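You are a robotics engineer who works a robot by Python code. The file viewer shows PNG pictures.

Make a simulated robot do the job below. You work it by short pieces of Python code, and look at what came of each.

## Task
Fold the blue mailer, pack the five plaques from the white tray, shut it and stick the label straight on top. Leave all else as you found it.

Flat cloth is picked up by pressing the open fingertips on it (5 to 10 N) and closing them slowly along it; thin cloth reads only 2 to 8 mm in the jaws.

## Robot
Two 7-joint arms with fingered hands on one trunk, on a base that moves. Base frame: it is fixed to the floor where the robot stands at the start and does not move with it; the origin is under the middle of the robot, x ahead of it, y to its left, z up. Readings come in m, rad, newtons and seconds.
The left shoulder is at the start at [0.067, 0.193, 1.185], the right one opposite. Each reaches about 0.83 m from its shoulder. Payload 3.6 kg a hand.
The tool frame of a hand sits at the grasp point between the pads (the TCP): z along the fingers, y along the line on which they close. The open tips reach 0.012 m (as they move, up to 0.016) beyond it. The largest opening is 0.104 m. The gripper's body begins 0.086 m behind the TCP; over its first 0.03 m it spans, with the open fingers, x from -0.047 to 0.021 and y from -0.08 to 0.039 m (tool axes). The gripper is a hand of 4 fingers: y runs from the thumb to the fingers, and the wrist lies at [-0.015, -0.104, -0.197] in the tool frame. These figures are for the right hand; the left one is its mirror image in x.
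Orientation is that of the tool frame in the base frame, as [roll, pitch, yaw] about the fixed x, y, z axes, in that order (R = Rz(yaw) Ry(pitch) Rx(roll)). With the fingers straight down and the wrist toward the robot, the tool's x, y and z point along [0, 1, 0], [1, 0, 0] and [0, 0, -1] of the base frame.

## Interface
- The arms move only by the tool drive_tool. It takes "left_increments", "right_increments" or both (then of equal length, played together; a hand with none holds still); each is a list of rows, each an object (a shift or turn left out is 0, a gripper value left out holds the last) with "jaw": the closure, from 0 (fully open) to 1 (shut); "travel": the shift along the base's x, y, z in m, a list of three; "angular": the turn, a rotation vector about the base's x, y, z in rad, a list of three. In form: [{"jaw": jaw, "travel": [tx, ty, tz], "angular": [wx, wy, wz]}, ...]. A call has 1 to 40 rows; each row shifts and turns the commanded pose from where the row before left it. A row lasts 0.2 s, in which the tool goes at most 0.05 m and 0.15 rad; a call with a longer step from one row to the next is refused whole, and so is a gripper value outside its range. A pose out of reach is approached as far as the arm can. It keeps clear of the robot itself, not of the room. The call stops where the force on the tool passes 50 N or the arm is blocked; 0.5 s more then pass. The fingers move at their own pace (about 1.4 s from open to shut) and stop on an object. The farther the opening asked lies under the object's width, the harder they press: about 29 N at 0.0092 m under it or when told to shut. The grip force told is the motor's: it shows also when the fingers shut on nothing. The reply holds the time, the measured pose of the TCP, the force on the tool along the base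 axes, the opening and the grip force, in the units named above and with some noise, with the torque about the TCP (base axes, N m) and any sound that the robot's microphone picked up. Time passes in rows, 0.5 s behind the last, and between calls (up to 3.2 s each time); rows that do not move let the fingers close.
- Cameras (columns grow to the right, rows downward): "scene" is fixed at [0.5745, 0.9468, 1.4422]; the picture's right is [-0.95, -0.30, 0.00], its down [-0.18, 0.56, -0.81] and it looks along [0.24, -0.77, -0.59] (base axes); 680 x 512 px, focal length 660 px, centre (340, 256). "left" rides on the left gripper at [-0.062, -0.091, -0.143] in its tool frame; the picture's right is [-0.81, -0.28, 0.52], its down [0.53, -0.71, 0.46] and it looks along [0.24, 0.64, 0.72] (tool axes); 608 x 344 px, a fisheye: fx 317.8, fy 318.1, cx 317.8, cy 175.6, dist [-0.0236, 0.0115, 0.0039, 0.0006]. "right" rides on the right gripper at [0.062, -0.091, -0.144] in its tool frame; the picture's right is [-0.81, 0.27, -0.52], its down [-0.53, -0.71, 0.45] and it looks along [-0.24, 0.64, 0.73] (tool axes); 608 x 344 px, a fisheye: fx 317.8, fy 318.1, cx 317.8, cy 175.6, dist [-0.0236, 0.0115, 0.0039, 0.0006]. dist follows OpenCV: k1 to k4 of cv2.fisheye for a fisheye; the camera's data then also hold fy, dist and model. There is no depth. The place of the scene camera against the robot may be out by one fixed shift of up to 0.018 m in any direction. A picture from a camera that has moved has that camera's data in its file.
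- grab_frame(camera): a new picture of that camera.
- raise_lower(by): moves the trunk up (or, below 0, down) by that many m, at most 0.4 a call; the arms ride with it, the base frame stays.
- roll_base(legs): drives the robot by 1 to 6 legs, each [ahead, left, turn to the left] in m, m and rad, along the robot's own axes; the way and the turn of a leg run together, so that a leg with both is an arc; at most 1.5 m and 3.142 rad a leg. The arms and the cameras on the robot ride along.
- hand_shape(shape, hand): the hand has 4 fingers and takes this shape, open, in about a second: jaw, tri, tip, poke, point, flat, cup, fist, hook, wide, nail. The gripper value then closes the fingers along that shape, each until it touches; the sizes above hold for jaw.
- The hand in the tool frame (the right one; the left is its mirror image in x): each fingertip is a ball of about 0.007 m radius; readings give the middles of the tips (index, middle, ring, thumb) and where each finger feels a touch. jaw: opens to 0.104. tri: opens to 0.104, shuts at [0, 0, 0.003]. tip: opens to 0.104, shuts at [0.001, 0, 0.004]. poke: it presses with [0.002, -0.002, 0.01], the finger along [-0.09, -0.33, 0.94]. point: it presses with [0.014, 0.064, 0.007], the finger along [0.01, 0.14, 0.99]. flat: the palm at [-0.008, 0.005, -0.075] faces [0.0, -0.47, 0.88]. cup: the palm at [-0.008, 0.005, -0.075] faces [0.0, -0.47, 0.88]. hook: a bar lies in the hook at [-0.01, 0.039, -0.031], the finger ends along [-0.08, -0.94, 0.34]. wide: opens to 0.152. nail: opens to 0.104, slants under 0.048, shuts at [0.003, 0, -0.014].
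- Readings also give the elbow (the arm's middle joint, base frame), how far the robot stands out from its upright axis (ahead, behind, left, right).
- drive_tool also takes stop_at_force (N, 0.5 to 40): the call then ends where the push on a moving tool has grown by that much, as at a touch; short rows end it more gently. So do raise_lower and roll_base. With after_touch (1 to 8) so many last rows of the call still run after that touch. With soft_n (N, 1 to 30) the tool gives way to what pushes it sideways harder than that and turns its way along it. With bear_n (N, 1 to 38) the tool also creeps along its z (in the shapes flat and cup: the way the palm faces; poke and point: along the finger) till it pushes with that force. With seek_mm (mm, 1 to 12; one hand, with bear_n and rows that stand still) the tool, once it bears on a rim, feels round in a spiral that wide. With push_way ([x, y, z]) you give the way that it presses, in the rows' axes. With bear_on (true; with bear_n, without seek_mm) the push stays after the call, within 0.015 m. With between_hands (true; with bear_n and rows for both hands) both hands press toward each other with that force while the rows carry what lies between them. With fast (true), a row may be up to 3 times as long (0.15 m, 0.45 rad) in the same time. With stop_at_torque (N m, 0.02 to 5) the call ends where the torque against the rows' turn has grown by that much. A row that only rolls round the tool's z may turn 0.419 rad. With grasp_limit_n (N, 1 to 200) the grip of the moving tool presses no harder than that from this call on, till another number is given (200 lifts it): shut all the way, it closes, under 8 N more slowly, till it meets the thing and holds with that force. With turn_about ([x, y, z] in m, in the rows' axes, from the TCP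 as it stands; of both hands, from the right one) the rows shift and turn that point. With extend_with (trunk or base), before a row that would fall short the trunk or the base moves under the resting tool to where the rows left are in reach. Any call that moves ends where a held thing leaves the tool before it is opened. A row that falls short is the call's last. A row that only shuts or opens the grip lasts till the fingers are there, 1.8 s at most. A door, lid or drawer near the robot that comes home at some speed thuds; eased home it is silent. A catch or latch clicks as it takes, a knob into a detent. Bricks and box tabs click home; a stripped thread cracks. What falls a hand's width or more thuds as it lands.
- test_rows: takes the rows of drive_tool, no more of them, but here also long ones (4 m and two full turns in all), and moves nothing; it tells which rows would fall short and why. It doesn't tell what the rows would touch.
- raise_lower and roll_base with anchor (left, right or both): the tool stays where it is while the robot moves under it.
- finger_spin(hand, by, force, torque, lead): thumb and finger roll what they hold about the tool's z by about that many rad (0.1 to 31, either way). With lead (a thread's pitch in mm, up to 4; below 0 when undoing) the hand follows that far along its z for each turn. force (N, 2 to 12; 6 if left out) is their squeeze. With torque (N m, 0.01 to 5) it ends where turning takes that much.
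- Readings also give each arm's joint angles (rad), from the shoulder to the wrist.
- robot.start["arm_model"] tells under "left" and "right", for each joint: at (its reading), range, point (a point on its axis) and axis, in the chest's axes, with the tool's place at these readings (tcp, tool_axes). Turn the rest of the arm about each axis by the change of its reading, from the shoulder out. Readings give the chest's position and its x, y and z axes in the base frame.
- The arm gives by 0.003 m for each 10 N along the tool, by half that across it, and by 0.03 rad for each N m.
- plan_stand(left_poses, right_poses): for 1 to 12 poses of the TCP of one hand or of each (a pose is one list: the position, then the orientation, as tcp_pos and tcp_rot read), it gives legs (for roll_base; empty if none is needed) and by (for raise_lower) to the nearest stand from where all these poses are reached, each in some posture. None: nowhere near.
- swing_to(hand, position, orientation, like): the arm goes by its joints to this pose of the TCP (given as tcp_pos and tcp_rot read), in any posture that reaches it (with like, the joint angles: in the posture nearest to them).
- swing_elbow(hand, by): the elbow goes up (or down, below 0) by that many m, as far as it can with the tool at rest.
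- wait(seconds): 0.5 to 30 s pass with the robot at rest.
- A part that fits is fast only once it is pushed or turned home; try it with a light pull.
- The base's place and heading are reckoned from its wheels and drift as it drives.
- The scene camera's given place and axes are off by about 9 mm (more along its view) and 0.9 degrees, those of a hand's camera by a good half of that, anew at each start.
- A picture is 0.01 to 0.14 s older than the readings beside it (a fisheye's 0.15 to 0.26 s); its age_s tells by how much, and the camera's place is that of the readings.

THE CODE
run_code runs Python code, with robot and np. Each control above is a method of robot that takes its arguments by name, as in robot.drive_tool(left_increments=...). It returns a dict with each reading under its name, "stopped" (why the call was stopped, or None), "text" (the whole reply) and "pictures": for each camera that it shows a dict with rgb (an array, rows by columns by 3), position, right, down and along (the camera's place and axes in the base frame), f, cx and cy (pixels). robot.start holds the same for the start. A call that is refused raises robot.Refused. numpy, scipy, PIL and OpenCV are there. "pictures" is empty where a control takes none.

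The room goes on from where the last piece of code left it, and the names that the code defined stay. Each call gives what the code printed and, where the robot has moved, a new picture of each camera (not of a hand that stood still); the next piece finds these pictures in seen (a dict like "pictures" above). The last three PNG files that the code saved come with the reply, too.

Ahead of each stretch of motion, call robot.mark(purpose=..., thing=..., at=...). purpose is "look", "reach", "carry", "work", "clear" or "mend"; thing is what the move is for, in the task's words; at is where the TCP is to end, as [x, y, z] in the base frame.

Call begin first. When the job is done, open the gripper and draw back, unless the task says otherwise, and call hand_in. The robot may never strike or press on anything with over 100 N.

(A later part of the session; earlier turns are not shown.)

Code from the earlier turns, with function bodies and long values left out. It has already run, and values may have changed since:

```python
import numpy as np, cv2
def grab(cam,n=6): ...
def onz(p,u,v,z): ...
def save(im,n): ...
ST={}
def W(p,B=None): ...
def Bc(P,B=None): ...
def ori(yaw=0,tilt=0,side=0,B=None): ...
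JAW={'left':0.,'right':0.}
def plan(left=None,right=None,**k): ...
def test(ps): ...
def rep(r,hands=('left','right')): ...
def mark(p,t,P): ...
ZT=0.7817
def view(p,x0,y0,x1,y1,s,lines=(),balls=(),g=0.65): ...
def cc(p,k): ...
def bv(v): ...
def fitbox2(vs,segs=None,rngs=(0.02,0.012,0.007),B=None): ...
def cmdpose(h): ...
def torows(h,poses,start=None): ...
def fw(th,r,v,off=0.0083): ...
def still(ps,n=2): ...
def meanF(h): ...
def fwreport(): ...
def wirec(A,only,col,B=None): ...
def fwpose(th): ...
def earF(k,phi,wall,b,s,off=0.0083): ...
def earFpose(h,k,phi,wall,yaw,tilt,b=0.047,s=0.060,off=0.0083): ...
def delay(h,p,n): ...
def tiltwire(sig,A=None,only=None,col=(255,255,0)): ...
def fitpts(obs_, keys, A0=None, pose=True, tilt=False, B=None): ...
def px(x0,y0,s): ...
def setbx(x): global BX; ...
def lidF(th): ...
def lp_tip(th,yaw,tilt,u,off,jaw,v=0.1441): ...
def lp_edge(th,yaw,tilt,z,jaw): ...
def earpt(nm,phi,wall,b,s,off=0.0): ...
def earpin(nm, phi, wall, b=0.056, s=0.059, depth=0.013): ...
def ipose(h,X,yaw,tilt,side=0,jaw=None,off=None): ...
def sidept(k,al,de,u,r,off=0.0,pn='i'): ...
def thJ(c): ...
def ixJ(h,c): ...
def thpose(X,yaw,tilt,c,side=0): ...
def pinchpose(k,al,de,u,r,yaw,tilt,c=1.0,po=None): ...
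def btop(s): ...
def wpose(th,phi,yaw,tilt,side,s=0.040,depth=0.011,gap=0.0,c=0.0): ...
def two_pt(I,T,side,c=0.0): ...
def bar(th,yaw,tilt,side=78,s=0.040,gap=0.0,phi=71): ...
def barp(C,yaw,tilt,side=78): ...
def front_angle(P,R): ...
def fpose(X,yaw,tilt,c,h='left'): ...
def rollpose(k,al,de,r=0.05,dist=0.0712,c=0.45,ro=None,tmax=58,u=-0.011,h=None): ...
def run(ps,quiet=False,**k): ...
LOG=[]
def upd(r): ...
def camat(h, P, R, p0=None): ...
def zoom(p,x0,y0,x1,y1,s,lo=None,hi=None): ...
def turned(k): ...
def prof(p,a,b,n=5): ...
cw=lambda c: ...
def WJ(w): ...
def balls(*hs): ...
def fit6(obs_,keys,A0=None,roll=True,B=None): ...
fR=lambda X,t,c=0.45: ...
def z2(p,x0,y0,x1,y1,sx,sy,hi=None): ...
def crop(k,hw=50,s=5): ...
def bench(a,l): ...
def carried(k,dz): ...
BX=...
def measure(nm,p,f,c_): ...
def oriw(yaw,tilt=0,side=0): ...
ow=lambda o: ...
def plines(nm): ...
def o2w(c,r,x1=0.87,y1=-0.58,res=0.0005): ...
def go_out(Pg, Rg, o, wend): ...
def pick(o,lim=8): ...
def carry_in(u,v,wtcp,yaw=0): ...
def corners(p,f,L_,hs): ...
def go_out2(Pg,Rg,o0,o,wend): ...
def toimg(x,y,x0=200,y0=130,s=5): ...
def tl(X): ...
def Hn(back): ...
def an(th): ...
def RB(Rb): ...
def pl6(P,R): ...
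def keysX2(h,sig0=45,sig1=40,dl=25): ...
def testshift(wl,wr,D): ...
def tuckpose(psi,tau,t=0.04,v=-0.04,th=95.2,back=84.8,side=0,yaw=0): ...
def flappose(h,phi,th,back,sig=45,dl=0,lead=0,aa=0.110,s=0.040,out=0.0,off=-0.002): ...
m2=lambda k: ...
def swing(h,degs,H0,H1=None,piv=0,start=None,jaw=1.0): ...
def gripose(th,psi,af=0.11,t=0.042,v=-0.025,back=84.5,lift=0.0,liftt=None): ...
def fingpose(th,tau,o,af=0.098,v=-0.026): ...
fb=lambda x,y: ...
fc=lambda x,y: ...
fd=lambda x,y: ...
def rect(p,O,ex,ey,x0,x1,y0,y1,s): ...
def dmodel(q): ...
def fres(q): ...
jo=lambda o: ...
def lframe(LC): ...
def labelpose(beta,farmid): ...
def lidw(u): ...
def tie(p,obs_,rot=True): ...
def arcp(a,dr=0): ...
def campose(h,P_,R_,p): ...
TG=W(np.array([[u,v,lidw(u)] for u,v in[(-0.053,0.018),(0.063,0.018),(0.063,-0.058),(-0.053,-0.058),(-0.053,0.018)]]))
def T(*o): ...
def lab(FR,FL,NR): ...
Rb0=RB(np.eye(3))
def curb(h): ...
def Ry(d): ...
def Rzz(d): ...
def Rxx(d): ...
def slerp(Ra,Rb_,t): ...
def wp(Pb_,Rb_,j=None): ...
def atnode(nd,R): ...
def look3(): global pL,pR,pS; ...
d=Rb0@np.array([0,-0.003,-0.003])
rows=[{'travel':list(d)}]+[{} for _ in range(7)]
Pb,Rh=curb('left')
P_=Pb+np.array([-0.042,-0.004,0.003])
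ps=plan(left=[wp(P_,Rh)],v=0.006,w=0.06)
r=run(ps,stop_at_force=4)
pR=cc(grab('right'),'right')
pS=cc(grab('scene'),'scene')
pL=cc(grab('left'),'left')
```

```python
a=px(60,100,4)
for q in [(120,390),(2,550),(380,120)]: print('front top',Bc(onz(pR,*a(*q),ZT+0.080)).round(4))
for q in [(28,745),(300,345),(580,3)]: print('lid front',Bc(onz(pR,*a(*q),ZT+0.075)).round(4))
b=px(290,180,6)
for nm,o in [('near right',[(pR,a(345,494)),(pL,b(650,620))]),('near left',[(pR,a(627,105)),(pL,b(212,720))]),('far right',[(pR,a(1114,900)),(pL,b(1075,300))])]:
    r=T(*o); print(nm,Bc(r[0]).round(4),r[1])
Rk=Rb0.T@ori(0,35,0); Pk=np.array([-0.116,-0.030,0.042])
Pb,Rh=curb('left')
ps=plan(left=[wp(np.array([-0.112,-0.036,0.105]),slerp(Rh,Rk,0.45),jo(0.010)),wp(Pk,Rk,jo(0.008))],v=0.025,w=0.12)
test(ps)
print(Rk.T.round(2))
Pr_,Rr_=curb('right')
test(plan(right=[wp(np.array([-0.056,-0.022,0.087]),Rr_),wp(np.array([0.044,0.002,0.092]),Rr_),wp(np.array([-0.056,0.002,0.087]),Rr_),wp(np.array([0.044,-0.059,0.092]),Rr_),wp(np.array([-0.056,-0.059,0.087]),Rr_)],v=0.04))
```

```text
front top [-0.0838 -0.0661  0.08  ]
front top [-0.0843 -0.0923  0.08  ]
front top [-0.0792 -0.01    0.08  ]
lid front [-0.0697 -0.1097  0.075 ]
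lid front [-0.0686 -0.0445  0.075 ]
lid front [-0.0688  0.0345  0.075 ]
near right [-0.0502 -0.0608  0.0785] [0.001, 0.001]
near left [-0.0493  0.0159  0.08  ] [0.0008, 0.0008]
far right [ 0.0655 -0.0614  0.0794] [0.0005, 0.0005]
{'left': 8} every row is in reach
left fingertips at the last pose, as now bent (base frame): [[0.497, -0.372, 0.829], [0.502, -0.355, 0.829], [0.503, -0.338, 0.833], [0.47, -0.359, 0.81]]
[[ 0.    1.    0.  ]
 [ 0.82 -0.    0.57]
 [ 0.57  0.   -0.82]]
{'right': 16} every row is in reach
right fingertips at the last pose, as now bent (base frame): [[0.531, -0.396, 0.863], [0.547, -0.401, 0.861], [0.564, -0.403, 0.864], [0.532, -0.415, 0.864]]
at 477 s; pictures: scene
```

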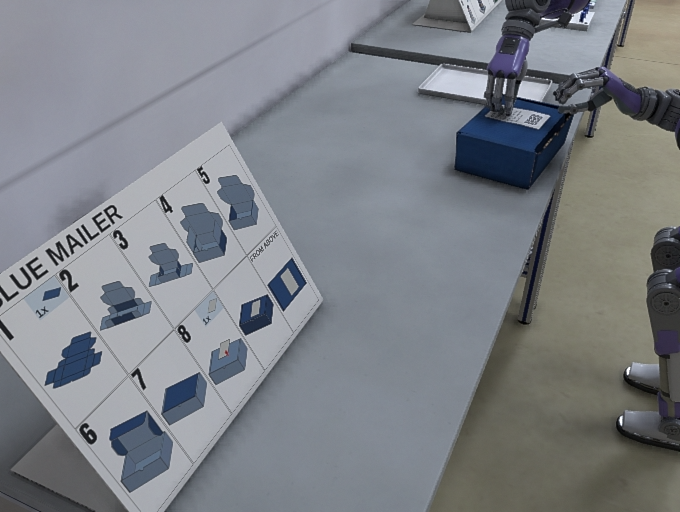

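```python
mark('reach','blue mailer',W([-0.108,-0.030,0.042]))
ps=plan(left=[wp(np.array([-0.114,-0.036,0.108]),slerp(Rh,Rk,0.45),jo(0.012)),wp(np.array([-0.119,-0.030,0.043]),Rk,jo(0.008))],v=0.025,w=0.12)
r=run(ps,grasp_limit_n=200)
print(ST['right_force'])
if not r['stopped']:
    ps=plan(left=[wp(np.array([-0.102,-0.030,0.042]),Rk)],v=0.003)
    r=run(ps,stop_at_force=2)
    print(ST['right_force'])
pR=cc(grab('right'),'right'); pS=cc(grab('scene'),'scene'); pL=cc(grab('left'),'left')
save(view(pL,0,0,608,344,2,lines=[TG],balls=balls('left'),g=0.5),'b.png')
save(view(pR,0,60,400,344,3,lines=[TG]),'c.png')
save(view(pS,440,60,640,200,5,lines=[TG]),'a.png')
```

```text
t 479.2 stopped: None
  left box [-0.119  -0.0304  0.044 ] F [0.4 0.3 0.3] M [ 0.    0.   -0.02] w 0.0082 gf 0.1
    tips [[-0.1084, -0.0364, 0.0466], [-0.1077, -0.0204, 0.0474], [-0.1101, -0.0025, 0.0511], [-0.1252, -0.0306, 0.0355]]
  * right_touch [None, [-0.0153, 0.0054, 0.0109], None, None]
  * left joints allow a turn about the tool's z of [1.047, -1.92]
[-1.9, -2.1, 11.2]
t 480.9 stopped: stopped in row 6 (left hand): the force on the tool changed by as much as was asked; the commanded pose now lies on the row's line, as far along as the tool got
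  left box [-0.1087 -0.0296  0.0407] F [-1.6 -0.2 -0.2] M [ 0.   -0.02 -0.02] w 0.008 gf 0.1
    tips [[-0.0968, -0.0354, 0.0437], [-0.0974, -0.0196, 0.0442], [-0.0999, -0.0017, 0.0478], [-0.1165, -0.0292, 0.0309]]
  * left_touch [None, [0.0116, 0.0336, -0.0025], None, None]
  * right_touch [None, [-0.0162, 0.0124, 0.0139], None, None]
  * left joints allow a turn about the tool's z of [1.047, -1.92]
  * stopped in row 6 (left hand) the force on the tool changed by as much as was asked; the commanded pose now lies on the row's line, as far along as the tool got
[0.1, -1.9, 5.2]
at 481 s; pictures: scene, left, b.png, c.png, a.png
```

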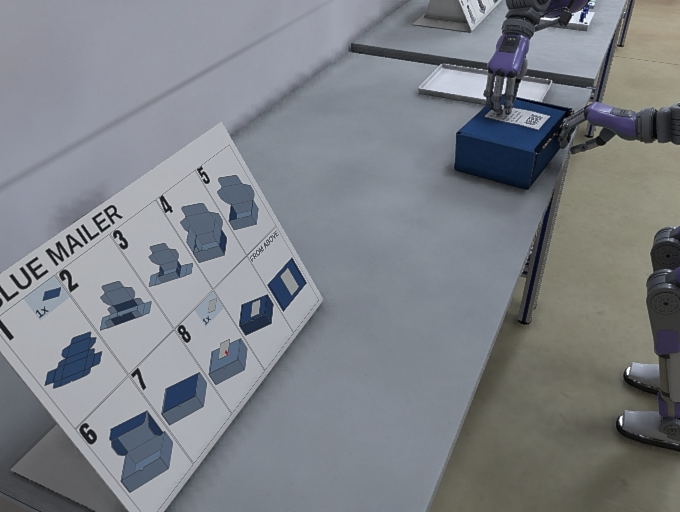

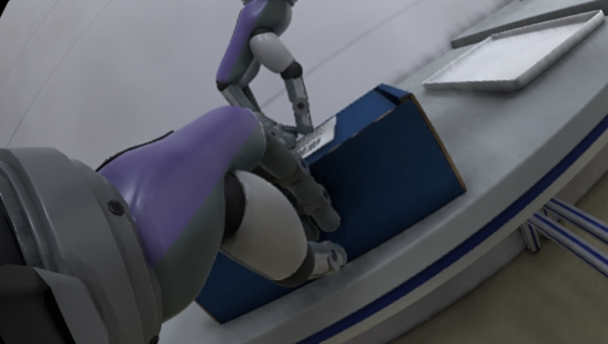

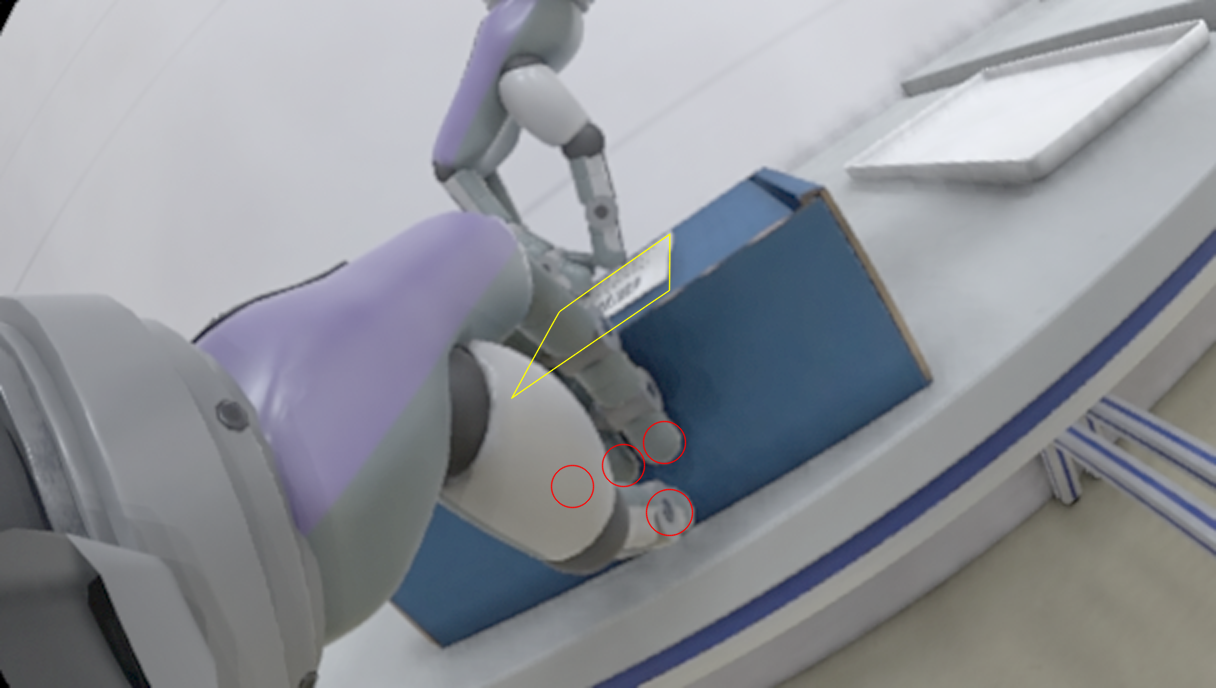

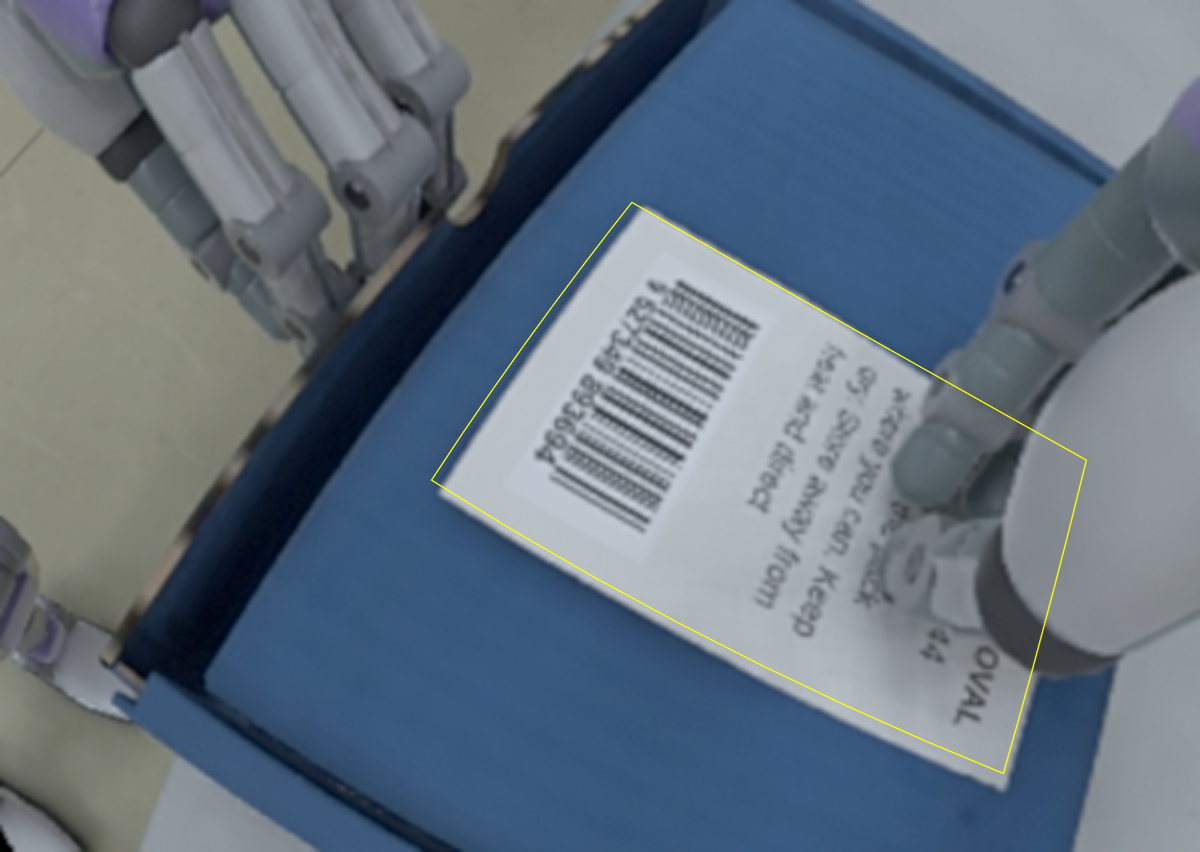

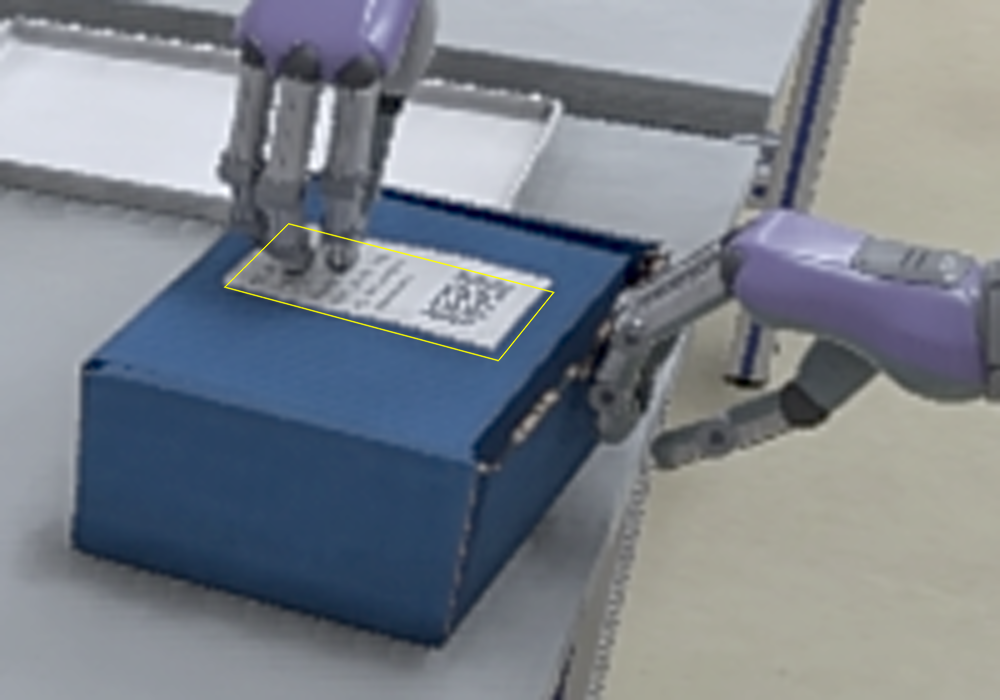

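```python
print(curb('right')[0].round(4), ST['right_fingertips'])
Pr_,_=curb('right')
def stroke(du,dv=0,n=12,F=7,pre=1,post=1):
    d=Rb0@np.array([du,dv,du*np.tan(np.radians(2.5))])/n
    rows=[{} for _ in range(pre)]+[{'travel':list(d)} for _ in range(n)]+[{} for _ in range(post)]
    r=upd(robot.drive_tool(right_increments=rows,bear_n=F,push_way=[0,0,-1]))
    rep(r,('right',)); print('left F',(Rb0.T@np.array(ST['left_force'])).round(1), curb('left')[0].round(4))
    return r
mark('work','label',W([-0.055,Pr_[1],0.087]))
r=stroke(-0.055-Pr_[0])
def look4():
    global pR,pS,pL
    pR=cc(grab('right'),'right'); pS=cc(grab('scene'),'scene'); pL=cc(grab('left'),'left')
    save(view(pL,270,70,430,190,7,lines=[TG],g=0.6),'b.png')
    save(view(pR,0,0,608,344,2,lines=[TG],balls=balls('right')),'c.png')
    save(view(pS,450,75,590,175,8,lines=[TG]),'a.png')
look4()
```

```text
[ 0.0311 -0.0213  0.0936] [[0.0055, 0.0098, 0.0039], [-0.0104, 0.0146, 0.0056], [-0.0282, 0.0101, -0.0001], [0.0, -0.0098, 0.0027]]
t 484.2 stopped: None
  right box [-0.055  -0.0196  0.0872] F [0.4 0.7 6.8] M [-0.06  0.04 -0.01] w 0.0035 gf 0.1
    tips [[-0.0607, -0.0098, 0.0837], [-0.0443, -0.0124, 0.0848], [-0.0268, -0.0095, 0.0858], [-0.054, -0.0297, 0.0844]]
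  * left_touch [None, [0.0112, 0.0347, -0.0006], None, None]
  * right_touch [None, [-0.0154, 0.0051, 0.0106], None, [0.0021, -0.0138, 0.0125]]
  * right joints allow a turn about the tool's z of [2.094, -1.222]
left F [-2.9 -0.8  1.3] [-0.1096 -0.0297  0.0423]
at 484 s; pictures: scene, right, b.png, c.png, a.png
```

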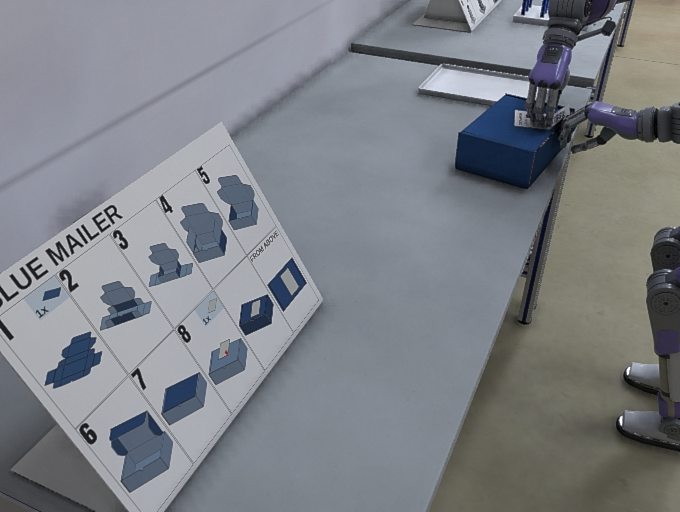

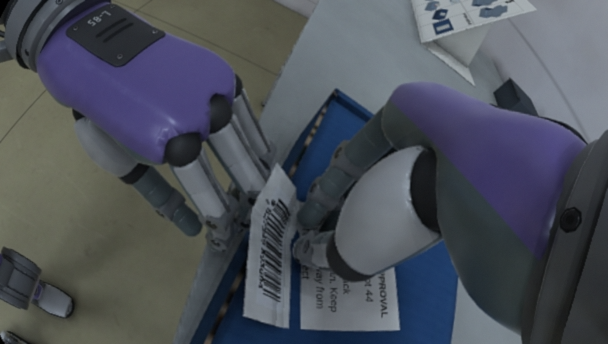

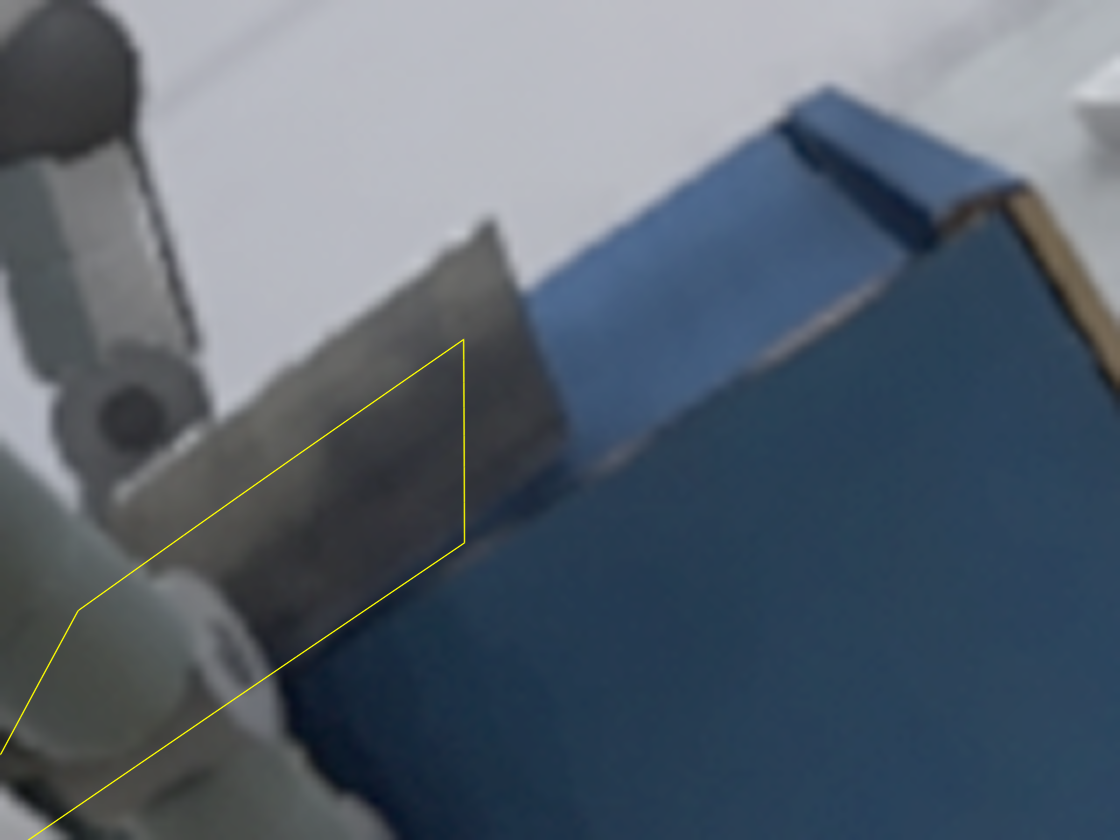

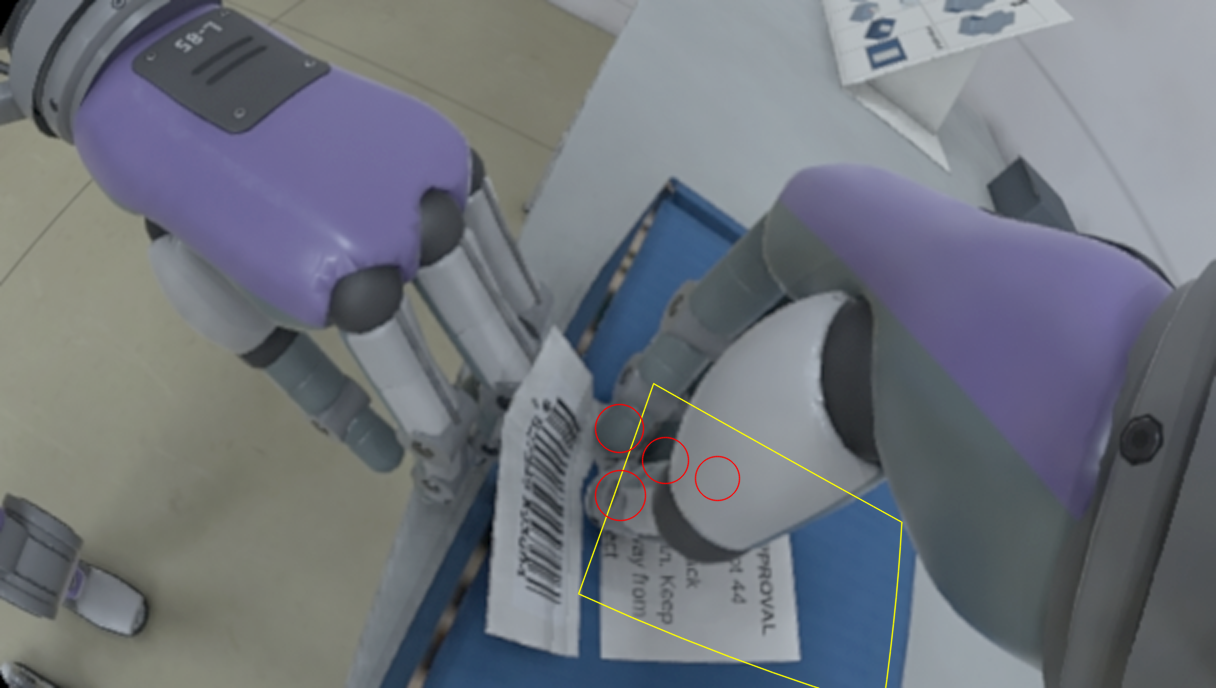

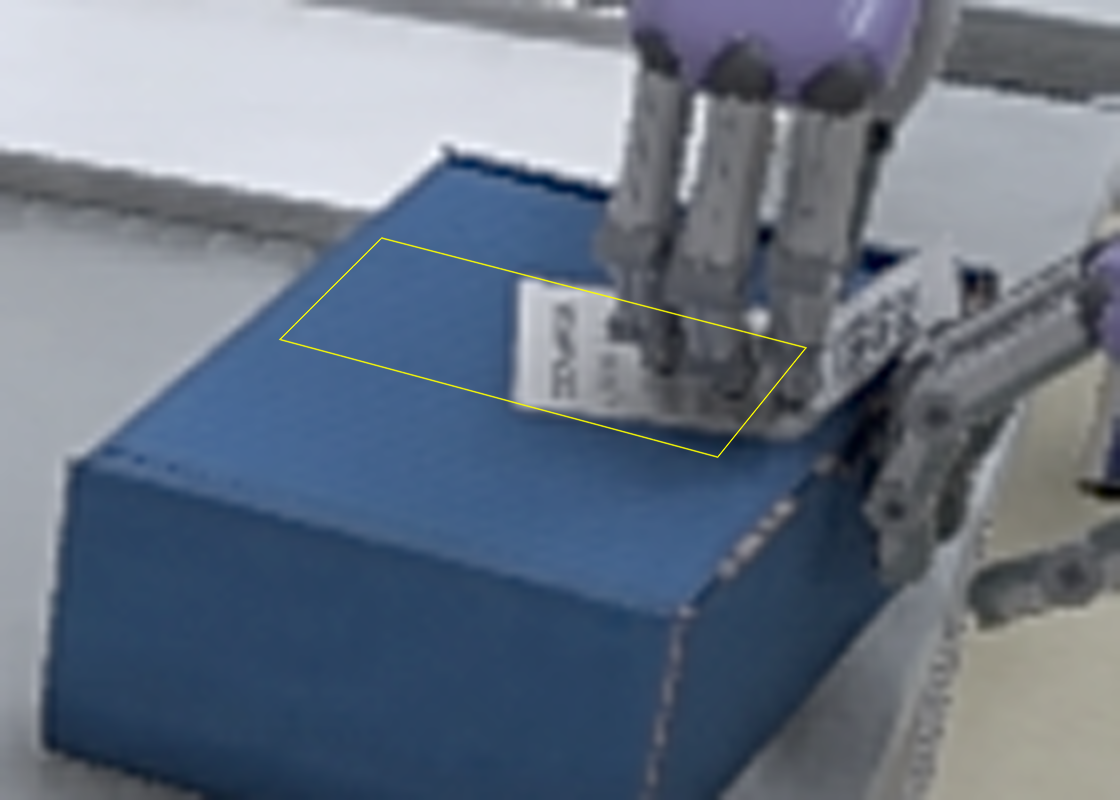

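```python
print(LOG[-1][:1300])
pR=cc(grab('right',10),'right'); pS=cc(grab('scene',10),'scene')
save(view(pR,220,150,420,344,6),'c.png')
save(view(pS,500,90,590,150,12),'a.png')
save(view(pS,130,240,320,420,6),'b.png')
```

```text
time_s: 484.2
left_tcp_pos: [0.4894, -0.363, 0.824]
left_tcp_rot: [2.527, -0.005, 1.328]
left_force: [-3.0, -0.1, 1.3]
left_moment: [-0.03, -0.07, 0.01]
left_gripper_width: 0.0091
left_finger_force: 0.1
left_shape: jaw
left_fingertips: [[-0.0058, 0.0114, 0.0044], [0.0112, 0.014, 0.0051], [0.0271, 0.0126, 0.0011], [0.0003, -0.0121, 0.0035]]
left_touch: [-, [0.0112, 0.0347, -0.0006], -, -]
left_joint angles: [-0.003, 1.066, -0.607, 2.367, -0.977, -0.852, 1.653]
left_elbow: [0.1738, -0.0606, 1.027]
right_tcp_pos: [0.5448, -0.3665, 0.8689]
right_tcp_rot: [3.129, -0.058, 2.898]
right_force: [0.6, 0.6, 6.8]
right_moment: [-0.05, 0.05, -0.01]
right_gripper_width: 0.0035
right_finger_force: 0.1
right_shape: wide
right_fingertips: [[0.0055, 0.0098, 0.0039], [-0.0108, 0.0072, 0.0019], [-0.0282, 0.0101, -0.0001], [-0.0011, -0.0101, 0.0026]]
right_touch: [-, [-0.0154, 0.0051, 0.0106], -, [0.0021, -0.0138, 0.0125]]
right_joint angles: [1.62, 0.093, -1.457, 1.527, 1.243, -0.963, -0.051]
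right_elbow: [0.4363, -0.7478, 1.063]
right joints allow a turn about the tool's z of: [2.094, -1.222]
trunk travel left (down, up): [-0.418, 0.118]
robot x, y, heading: [0.1097, -0.5158, -0.113]
stands out: [0.485, 0.26, 0.532, 0.26]
chest position: [0.1551, -0.519, 1.195]
chest axes: [[0.8874, -0.106, -0.4486
at 484 s; pictures: c.png, a.png, b.png
```

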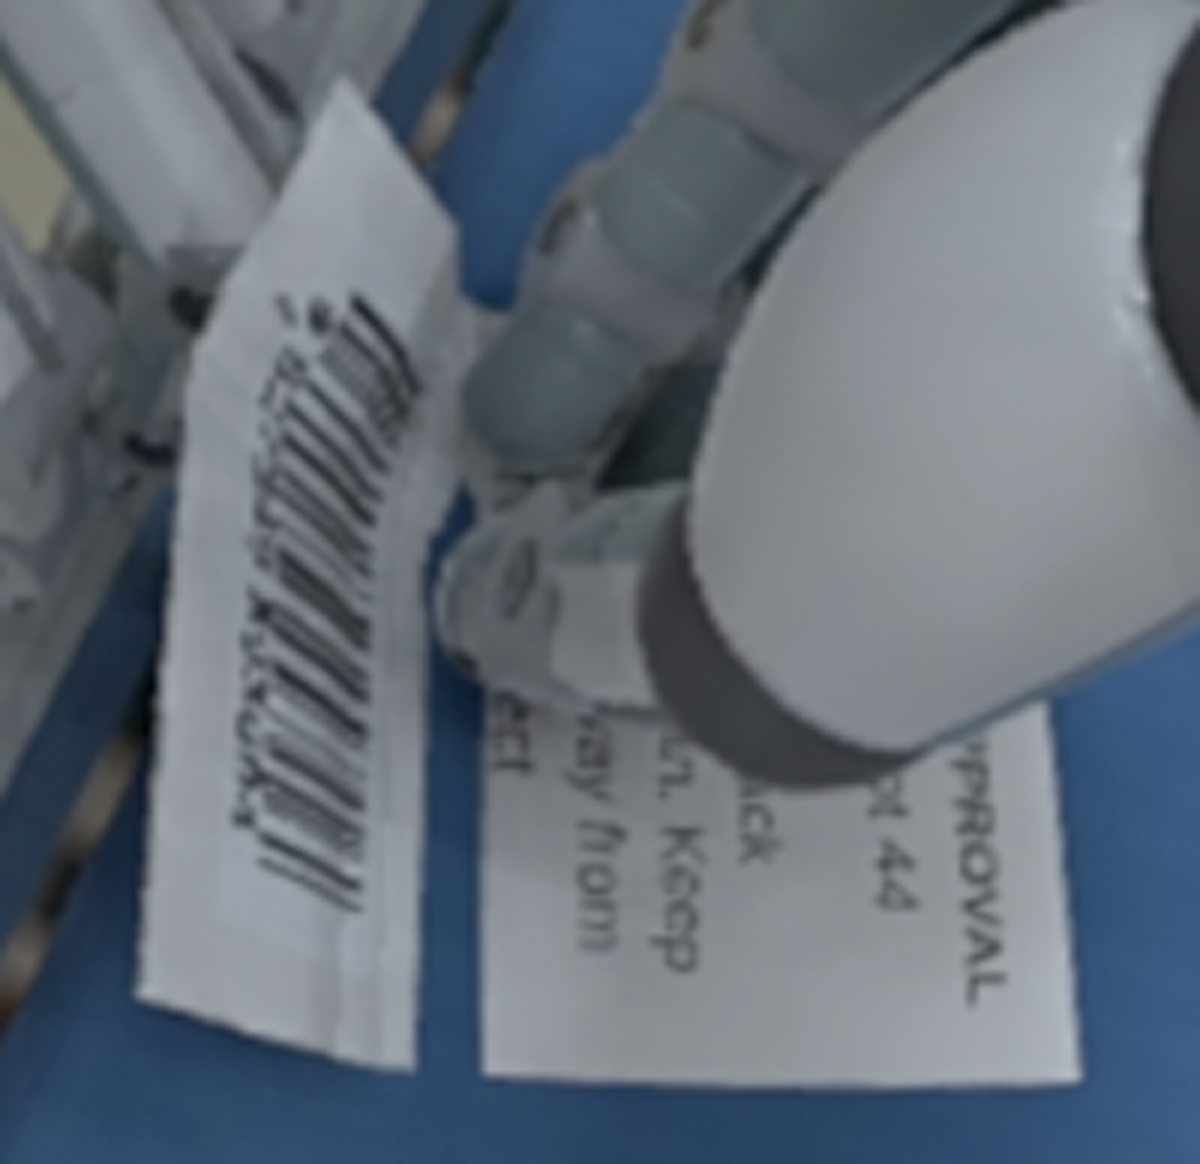

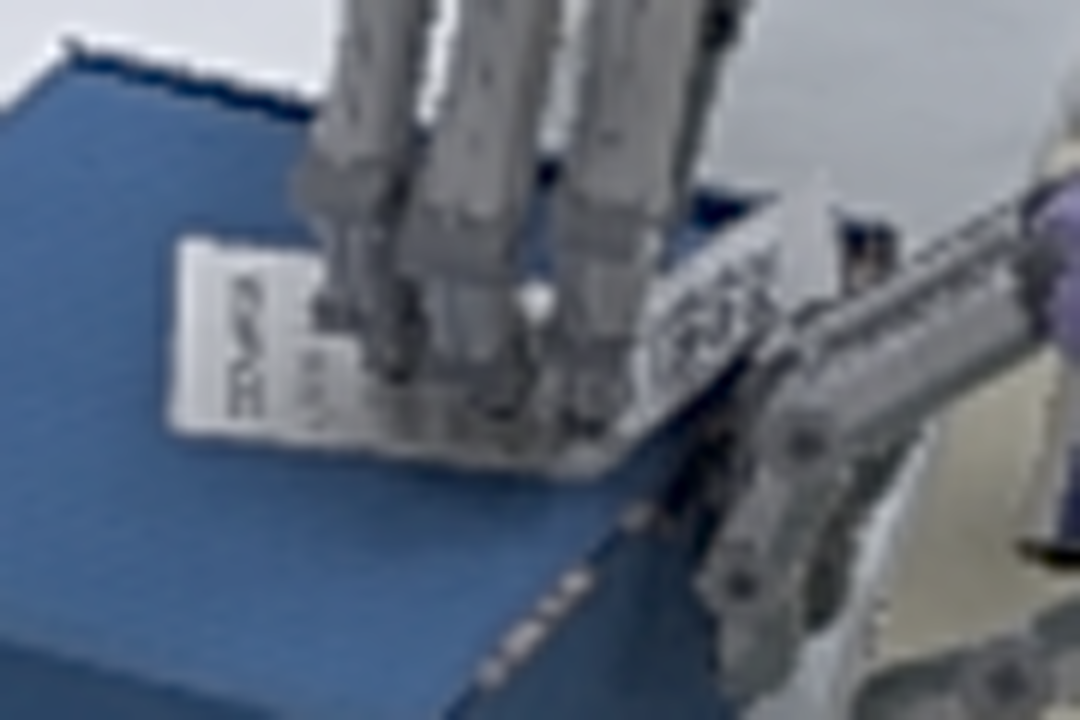

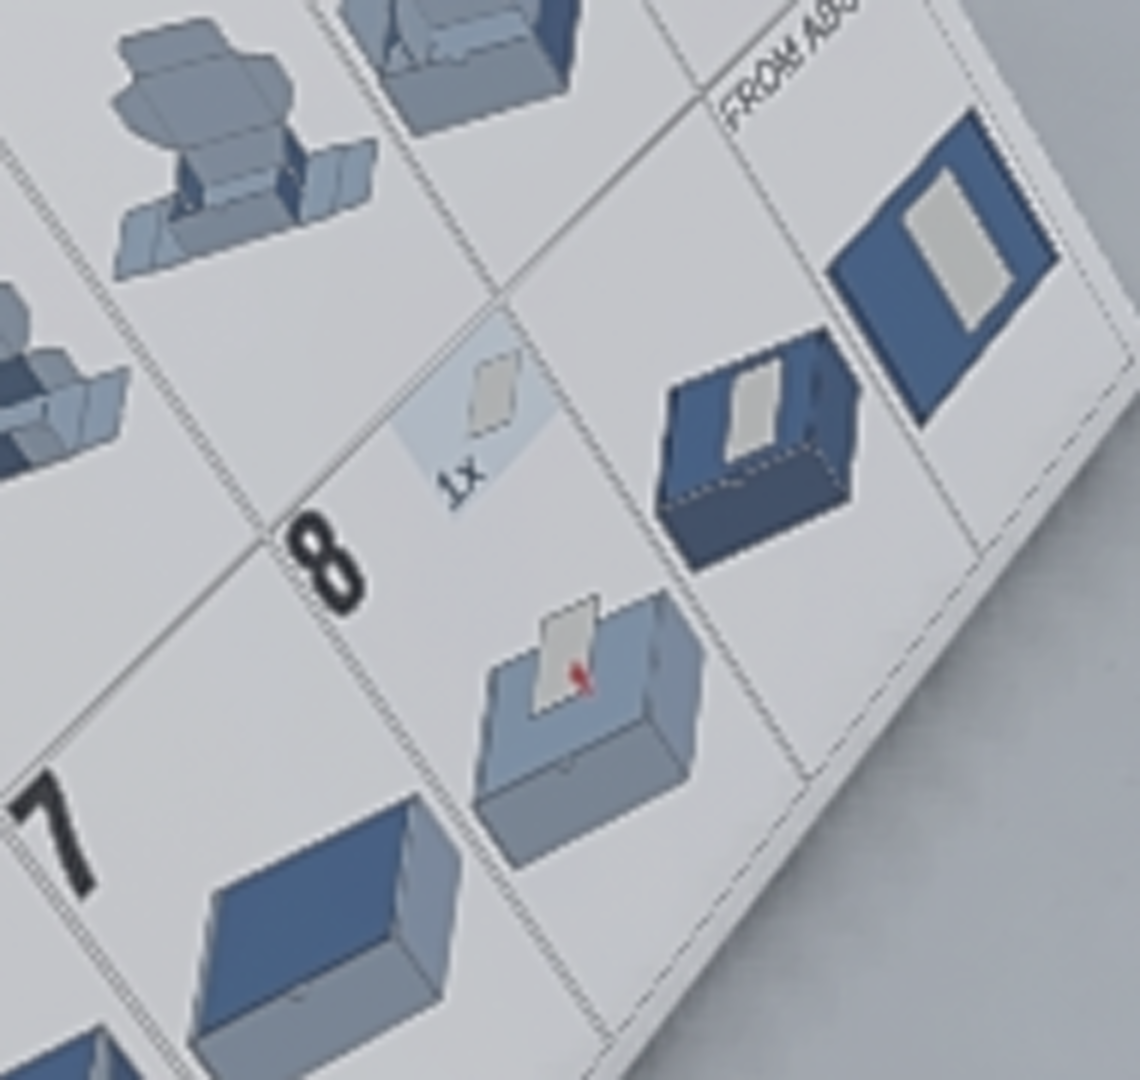

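```python
save(view(pR,300,60,500,344,4,g=0.55),'c.png')
save(view(pR,150,200,310,344,6,g=0.55),'a.png')
a=px(220,150,6)
for nm,q in [('far right',(1082,1080)),('far edge',(1047,705)),('right edge',(485,1075)),('right edge2',(780,1088))]:
    print(nm,Bc(onz(pR,*a(*q),ZT+0.078)).round(4))
s_=px(500,90,12)
for nm,q in [('far right',(180,237)),('far left',(170,432)),('left edge',(560,475))]:
    print('scene',nm,Bc(onz(pS,*s_(*q),ZT+0.078)).round(4))
```

```text
far right [ 0.0237 -0.0504  0.078 ]
far edge [ 0.0094 -0.0101  0.078 ]
right edge [-0.0418 -0.0727  0.078 ]
right edge2 [-0.0127 -0.0631  0.078 ]
scene far right [ 0.0243 -0.058   0.078 ]
scene far left [-0.0008  0.0212  0.078 ]
scene left edge [-0.0624  0.0042  0.078 ]
at 484 s; pictures: c.png, a.png
```

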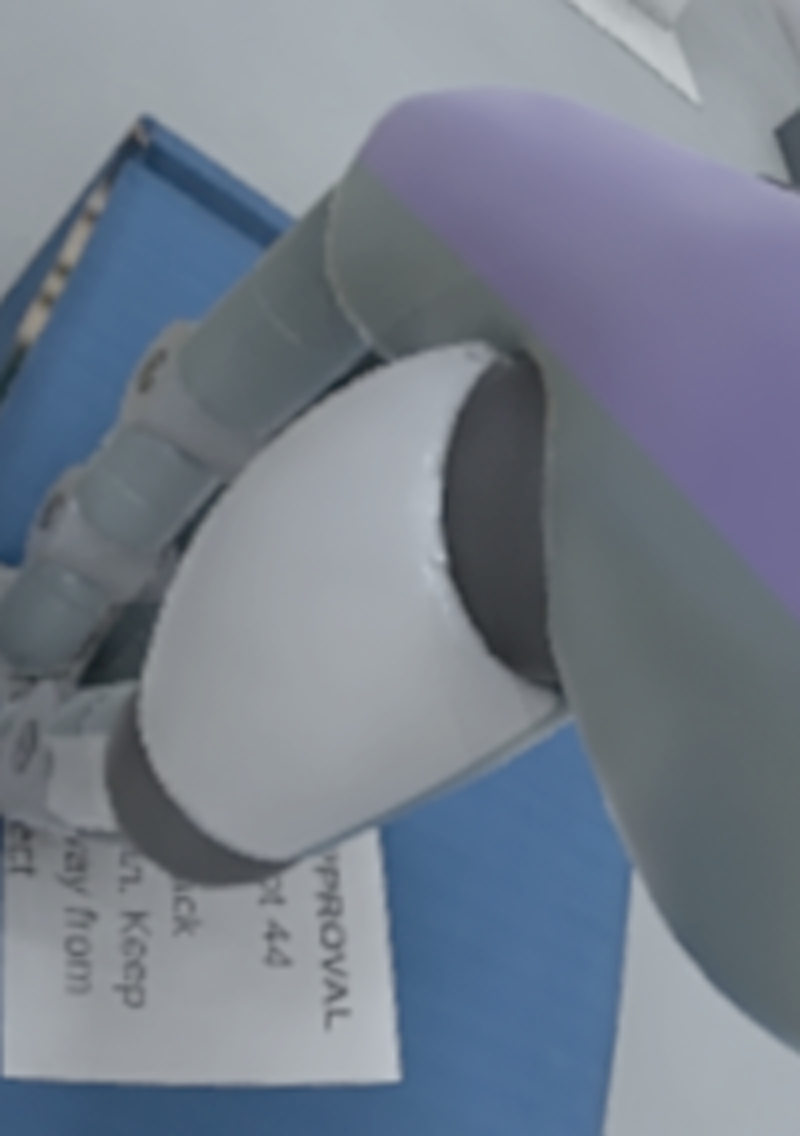

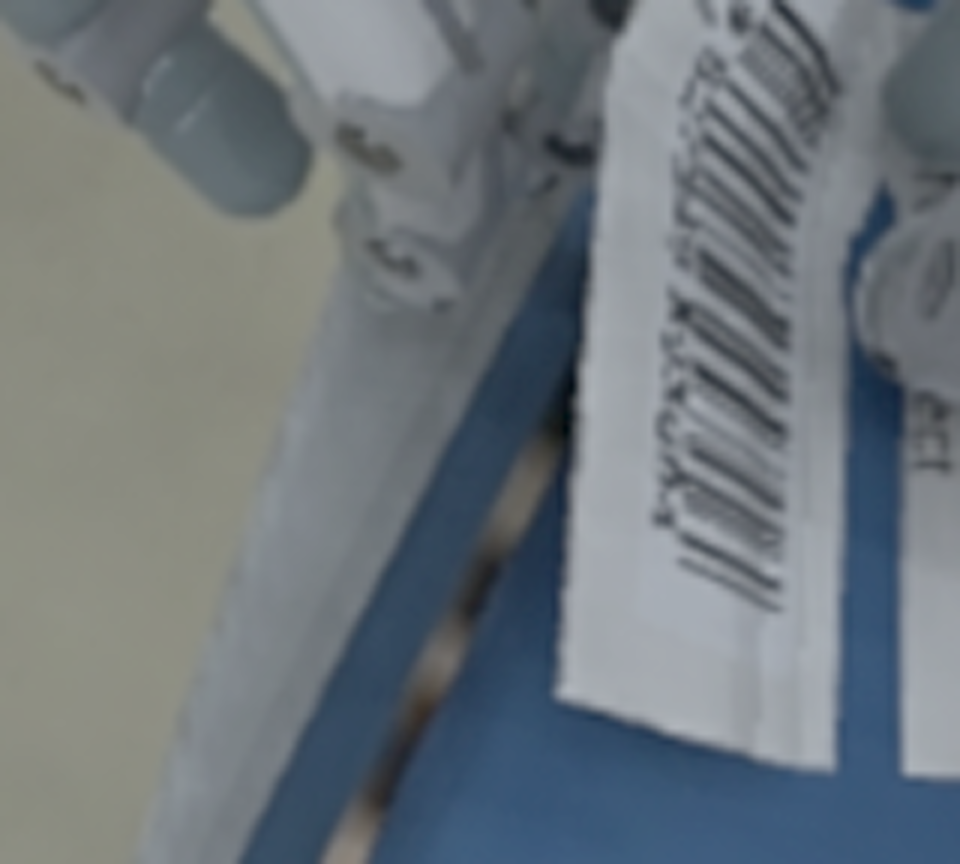

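```python
a=px(300,60,4); a2=px(150,200,6)
for q in [(633,860),(605,1130)]: print('hinge',Bc(onz(pR,*a(*q),ZT+0.081)).round(4))
for q in [(145,118),(290,215)]: print('left wall outer',Bc(onz(pR,*a(*q),ZT+0.081)).round(4))
for q in [(148,160),(262,245)]: print('lid left edge',Bc(onz(pR,*a(*q),ZT+0.076)).round(4))
for q in [a(90,215),a(25,340),a2(545,450),a2(350,850)]: print('front top',Bc(onz(pR,*q,ZT+0.080)).round(4))
for q in [a2(560,215),a2(245,855)]: print('front bottom',Bc(onz(pR,*q,ZT)).round(4))
for q in [a2(335,270),a2(140,855)]: print('bench edge',Bc(onz(pR,*q,ZT)).round(4))
s_=px(450,75,8)
for q in [(448,150),(72,462),(690,608),(985,272)]: print('scene top corners',Bc(onz(pS,*s_(*q),ZT+0.081)).round(4))
s_=px(440,40,6)
for q in [(358,326),(103,553),(592,680),(800,425)]: print('before',Bc(onz(pS,*s_(*q),ZT+0.081)).round(4))
```

```text
hinge [0.0729 0.0094 0.081 ]
hinge [ 0.0718 -0.0472  0.081 ]
left wall outer [-0.0769  0.1159  0.081 ]
left wall outer [-0.0385  0.1164  0.081 ]
lid left edge [-0.0715  0.1105  0.076 ]
lid left edge [-0.0408  0.1079  0.076 ]
front top [-0.0784  0.0786  0.08  ]
front top [-0.0794  0.0404  0.08  ]
front top [-0.0822 -0.0606  0.08  ]
front top [-0.0835 -0.0986  0.08  ]
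front bottom [-0.0813 -0.0032  0.    ]
front bottom [-0.0829 -0.098   0.    ]
bench edge [-0.1041 -0.026   0.    ]
bench edge [-0.0939 -0.1039  0.    ]
scene top corners [ 0.0682 -0.1253  0.081 ]
scene top corners [0.081  0.1137 0.081 ]
scene top corners [-0.0745  0.113   0.081 ]
scene top corners [-0.0823 -0.1177  0.081 ]
before [ 0.0792 -0.1149  0.081 ]
before [0.0852 0.113  0.081 ]
before [-0.0813  0.12    0.081 ]
before [-0.0852 -0.1084  0.081 ]
at 484 s; pictures: none, as the robot has not moved
```

```python
BXold=dict(BX)
Cn=W([-0.007,0,0])[:2]; BX['C']=np.array(Cn); BX['th']=BX['th']-np.radians(1.5)
Rb0=RB(np.eye(3))
TG=np.array([W([u,v,lidw(u)]) for u,v in [(-0.053,0.018),(0.063,0.018),(0.063,-0.058),(-0.053,-0.058),(-0.053,0.018)]])
Pr_,Rr_=curb('right'); print(Pr_.round(4))
P_=np.array([-0.011,-0.024,0.101])
mark('mend','label',W(P_))
ps=plan(right=[wp(Pr_+np.array([0.003,0,0.012]),Rr_,JAW['right']),(W(P_),ori(102,0,0),ow(0.034))],v=0.010,w=0.08)
r=run(ps)
print(ST['left_force'])
look4()
```

```text
[-0.0474 -0.0209  0.0872]
t 485.9 stopped: None
  right box [-0.0099 -0.0244  0.0992] F [-0.2  0.1  0.1] M [ 0.01 -0.01  0.  ] w 0.0336 gf 0.0
    tips [[-0.0203, -0.0022, 0.0959], [-0.0038, 0.0011, 0.0951], [0.0117, 0.0062, 0.0998], [-0.0054, -0.049, 0.0951]]
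  * right joints allow a turn about the tool's z of [2.269, -0.873]
[0.4, 0.0, -1.0]
at 486 s; pictures: scene, right, b.png, c.png, a.png
```

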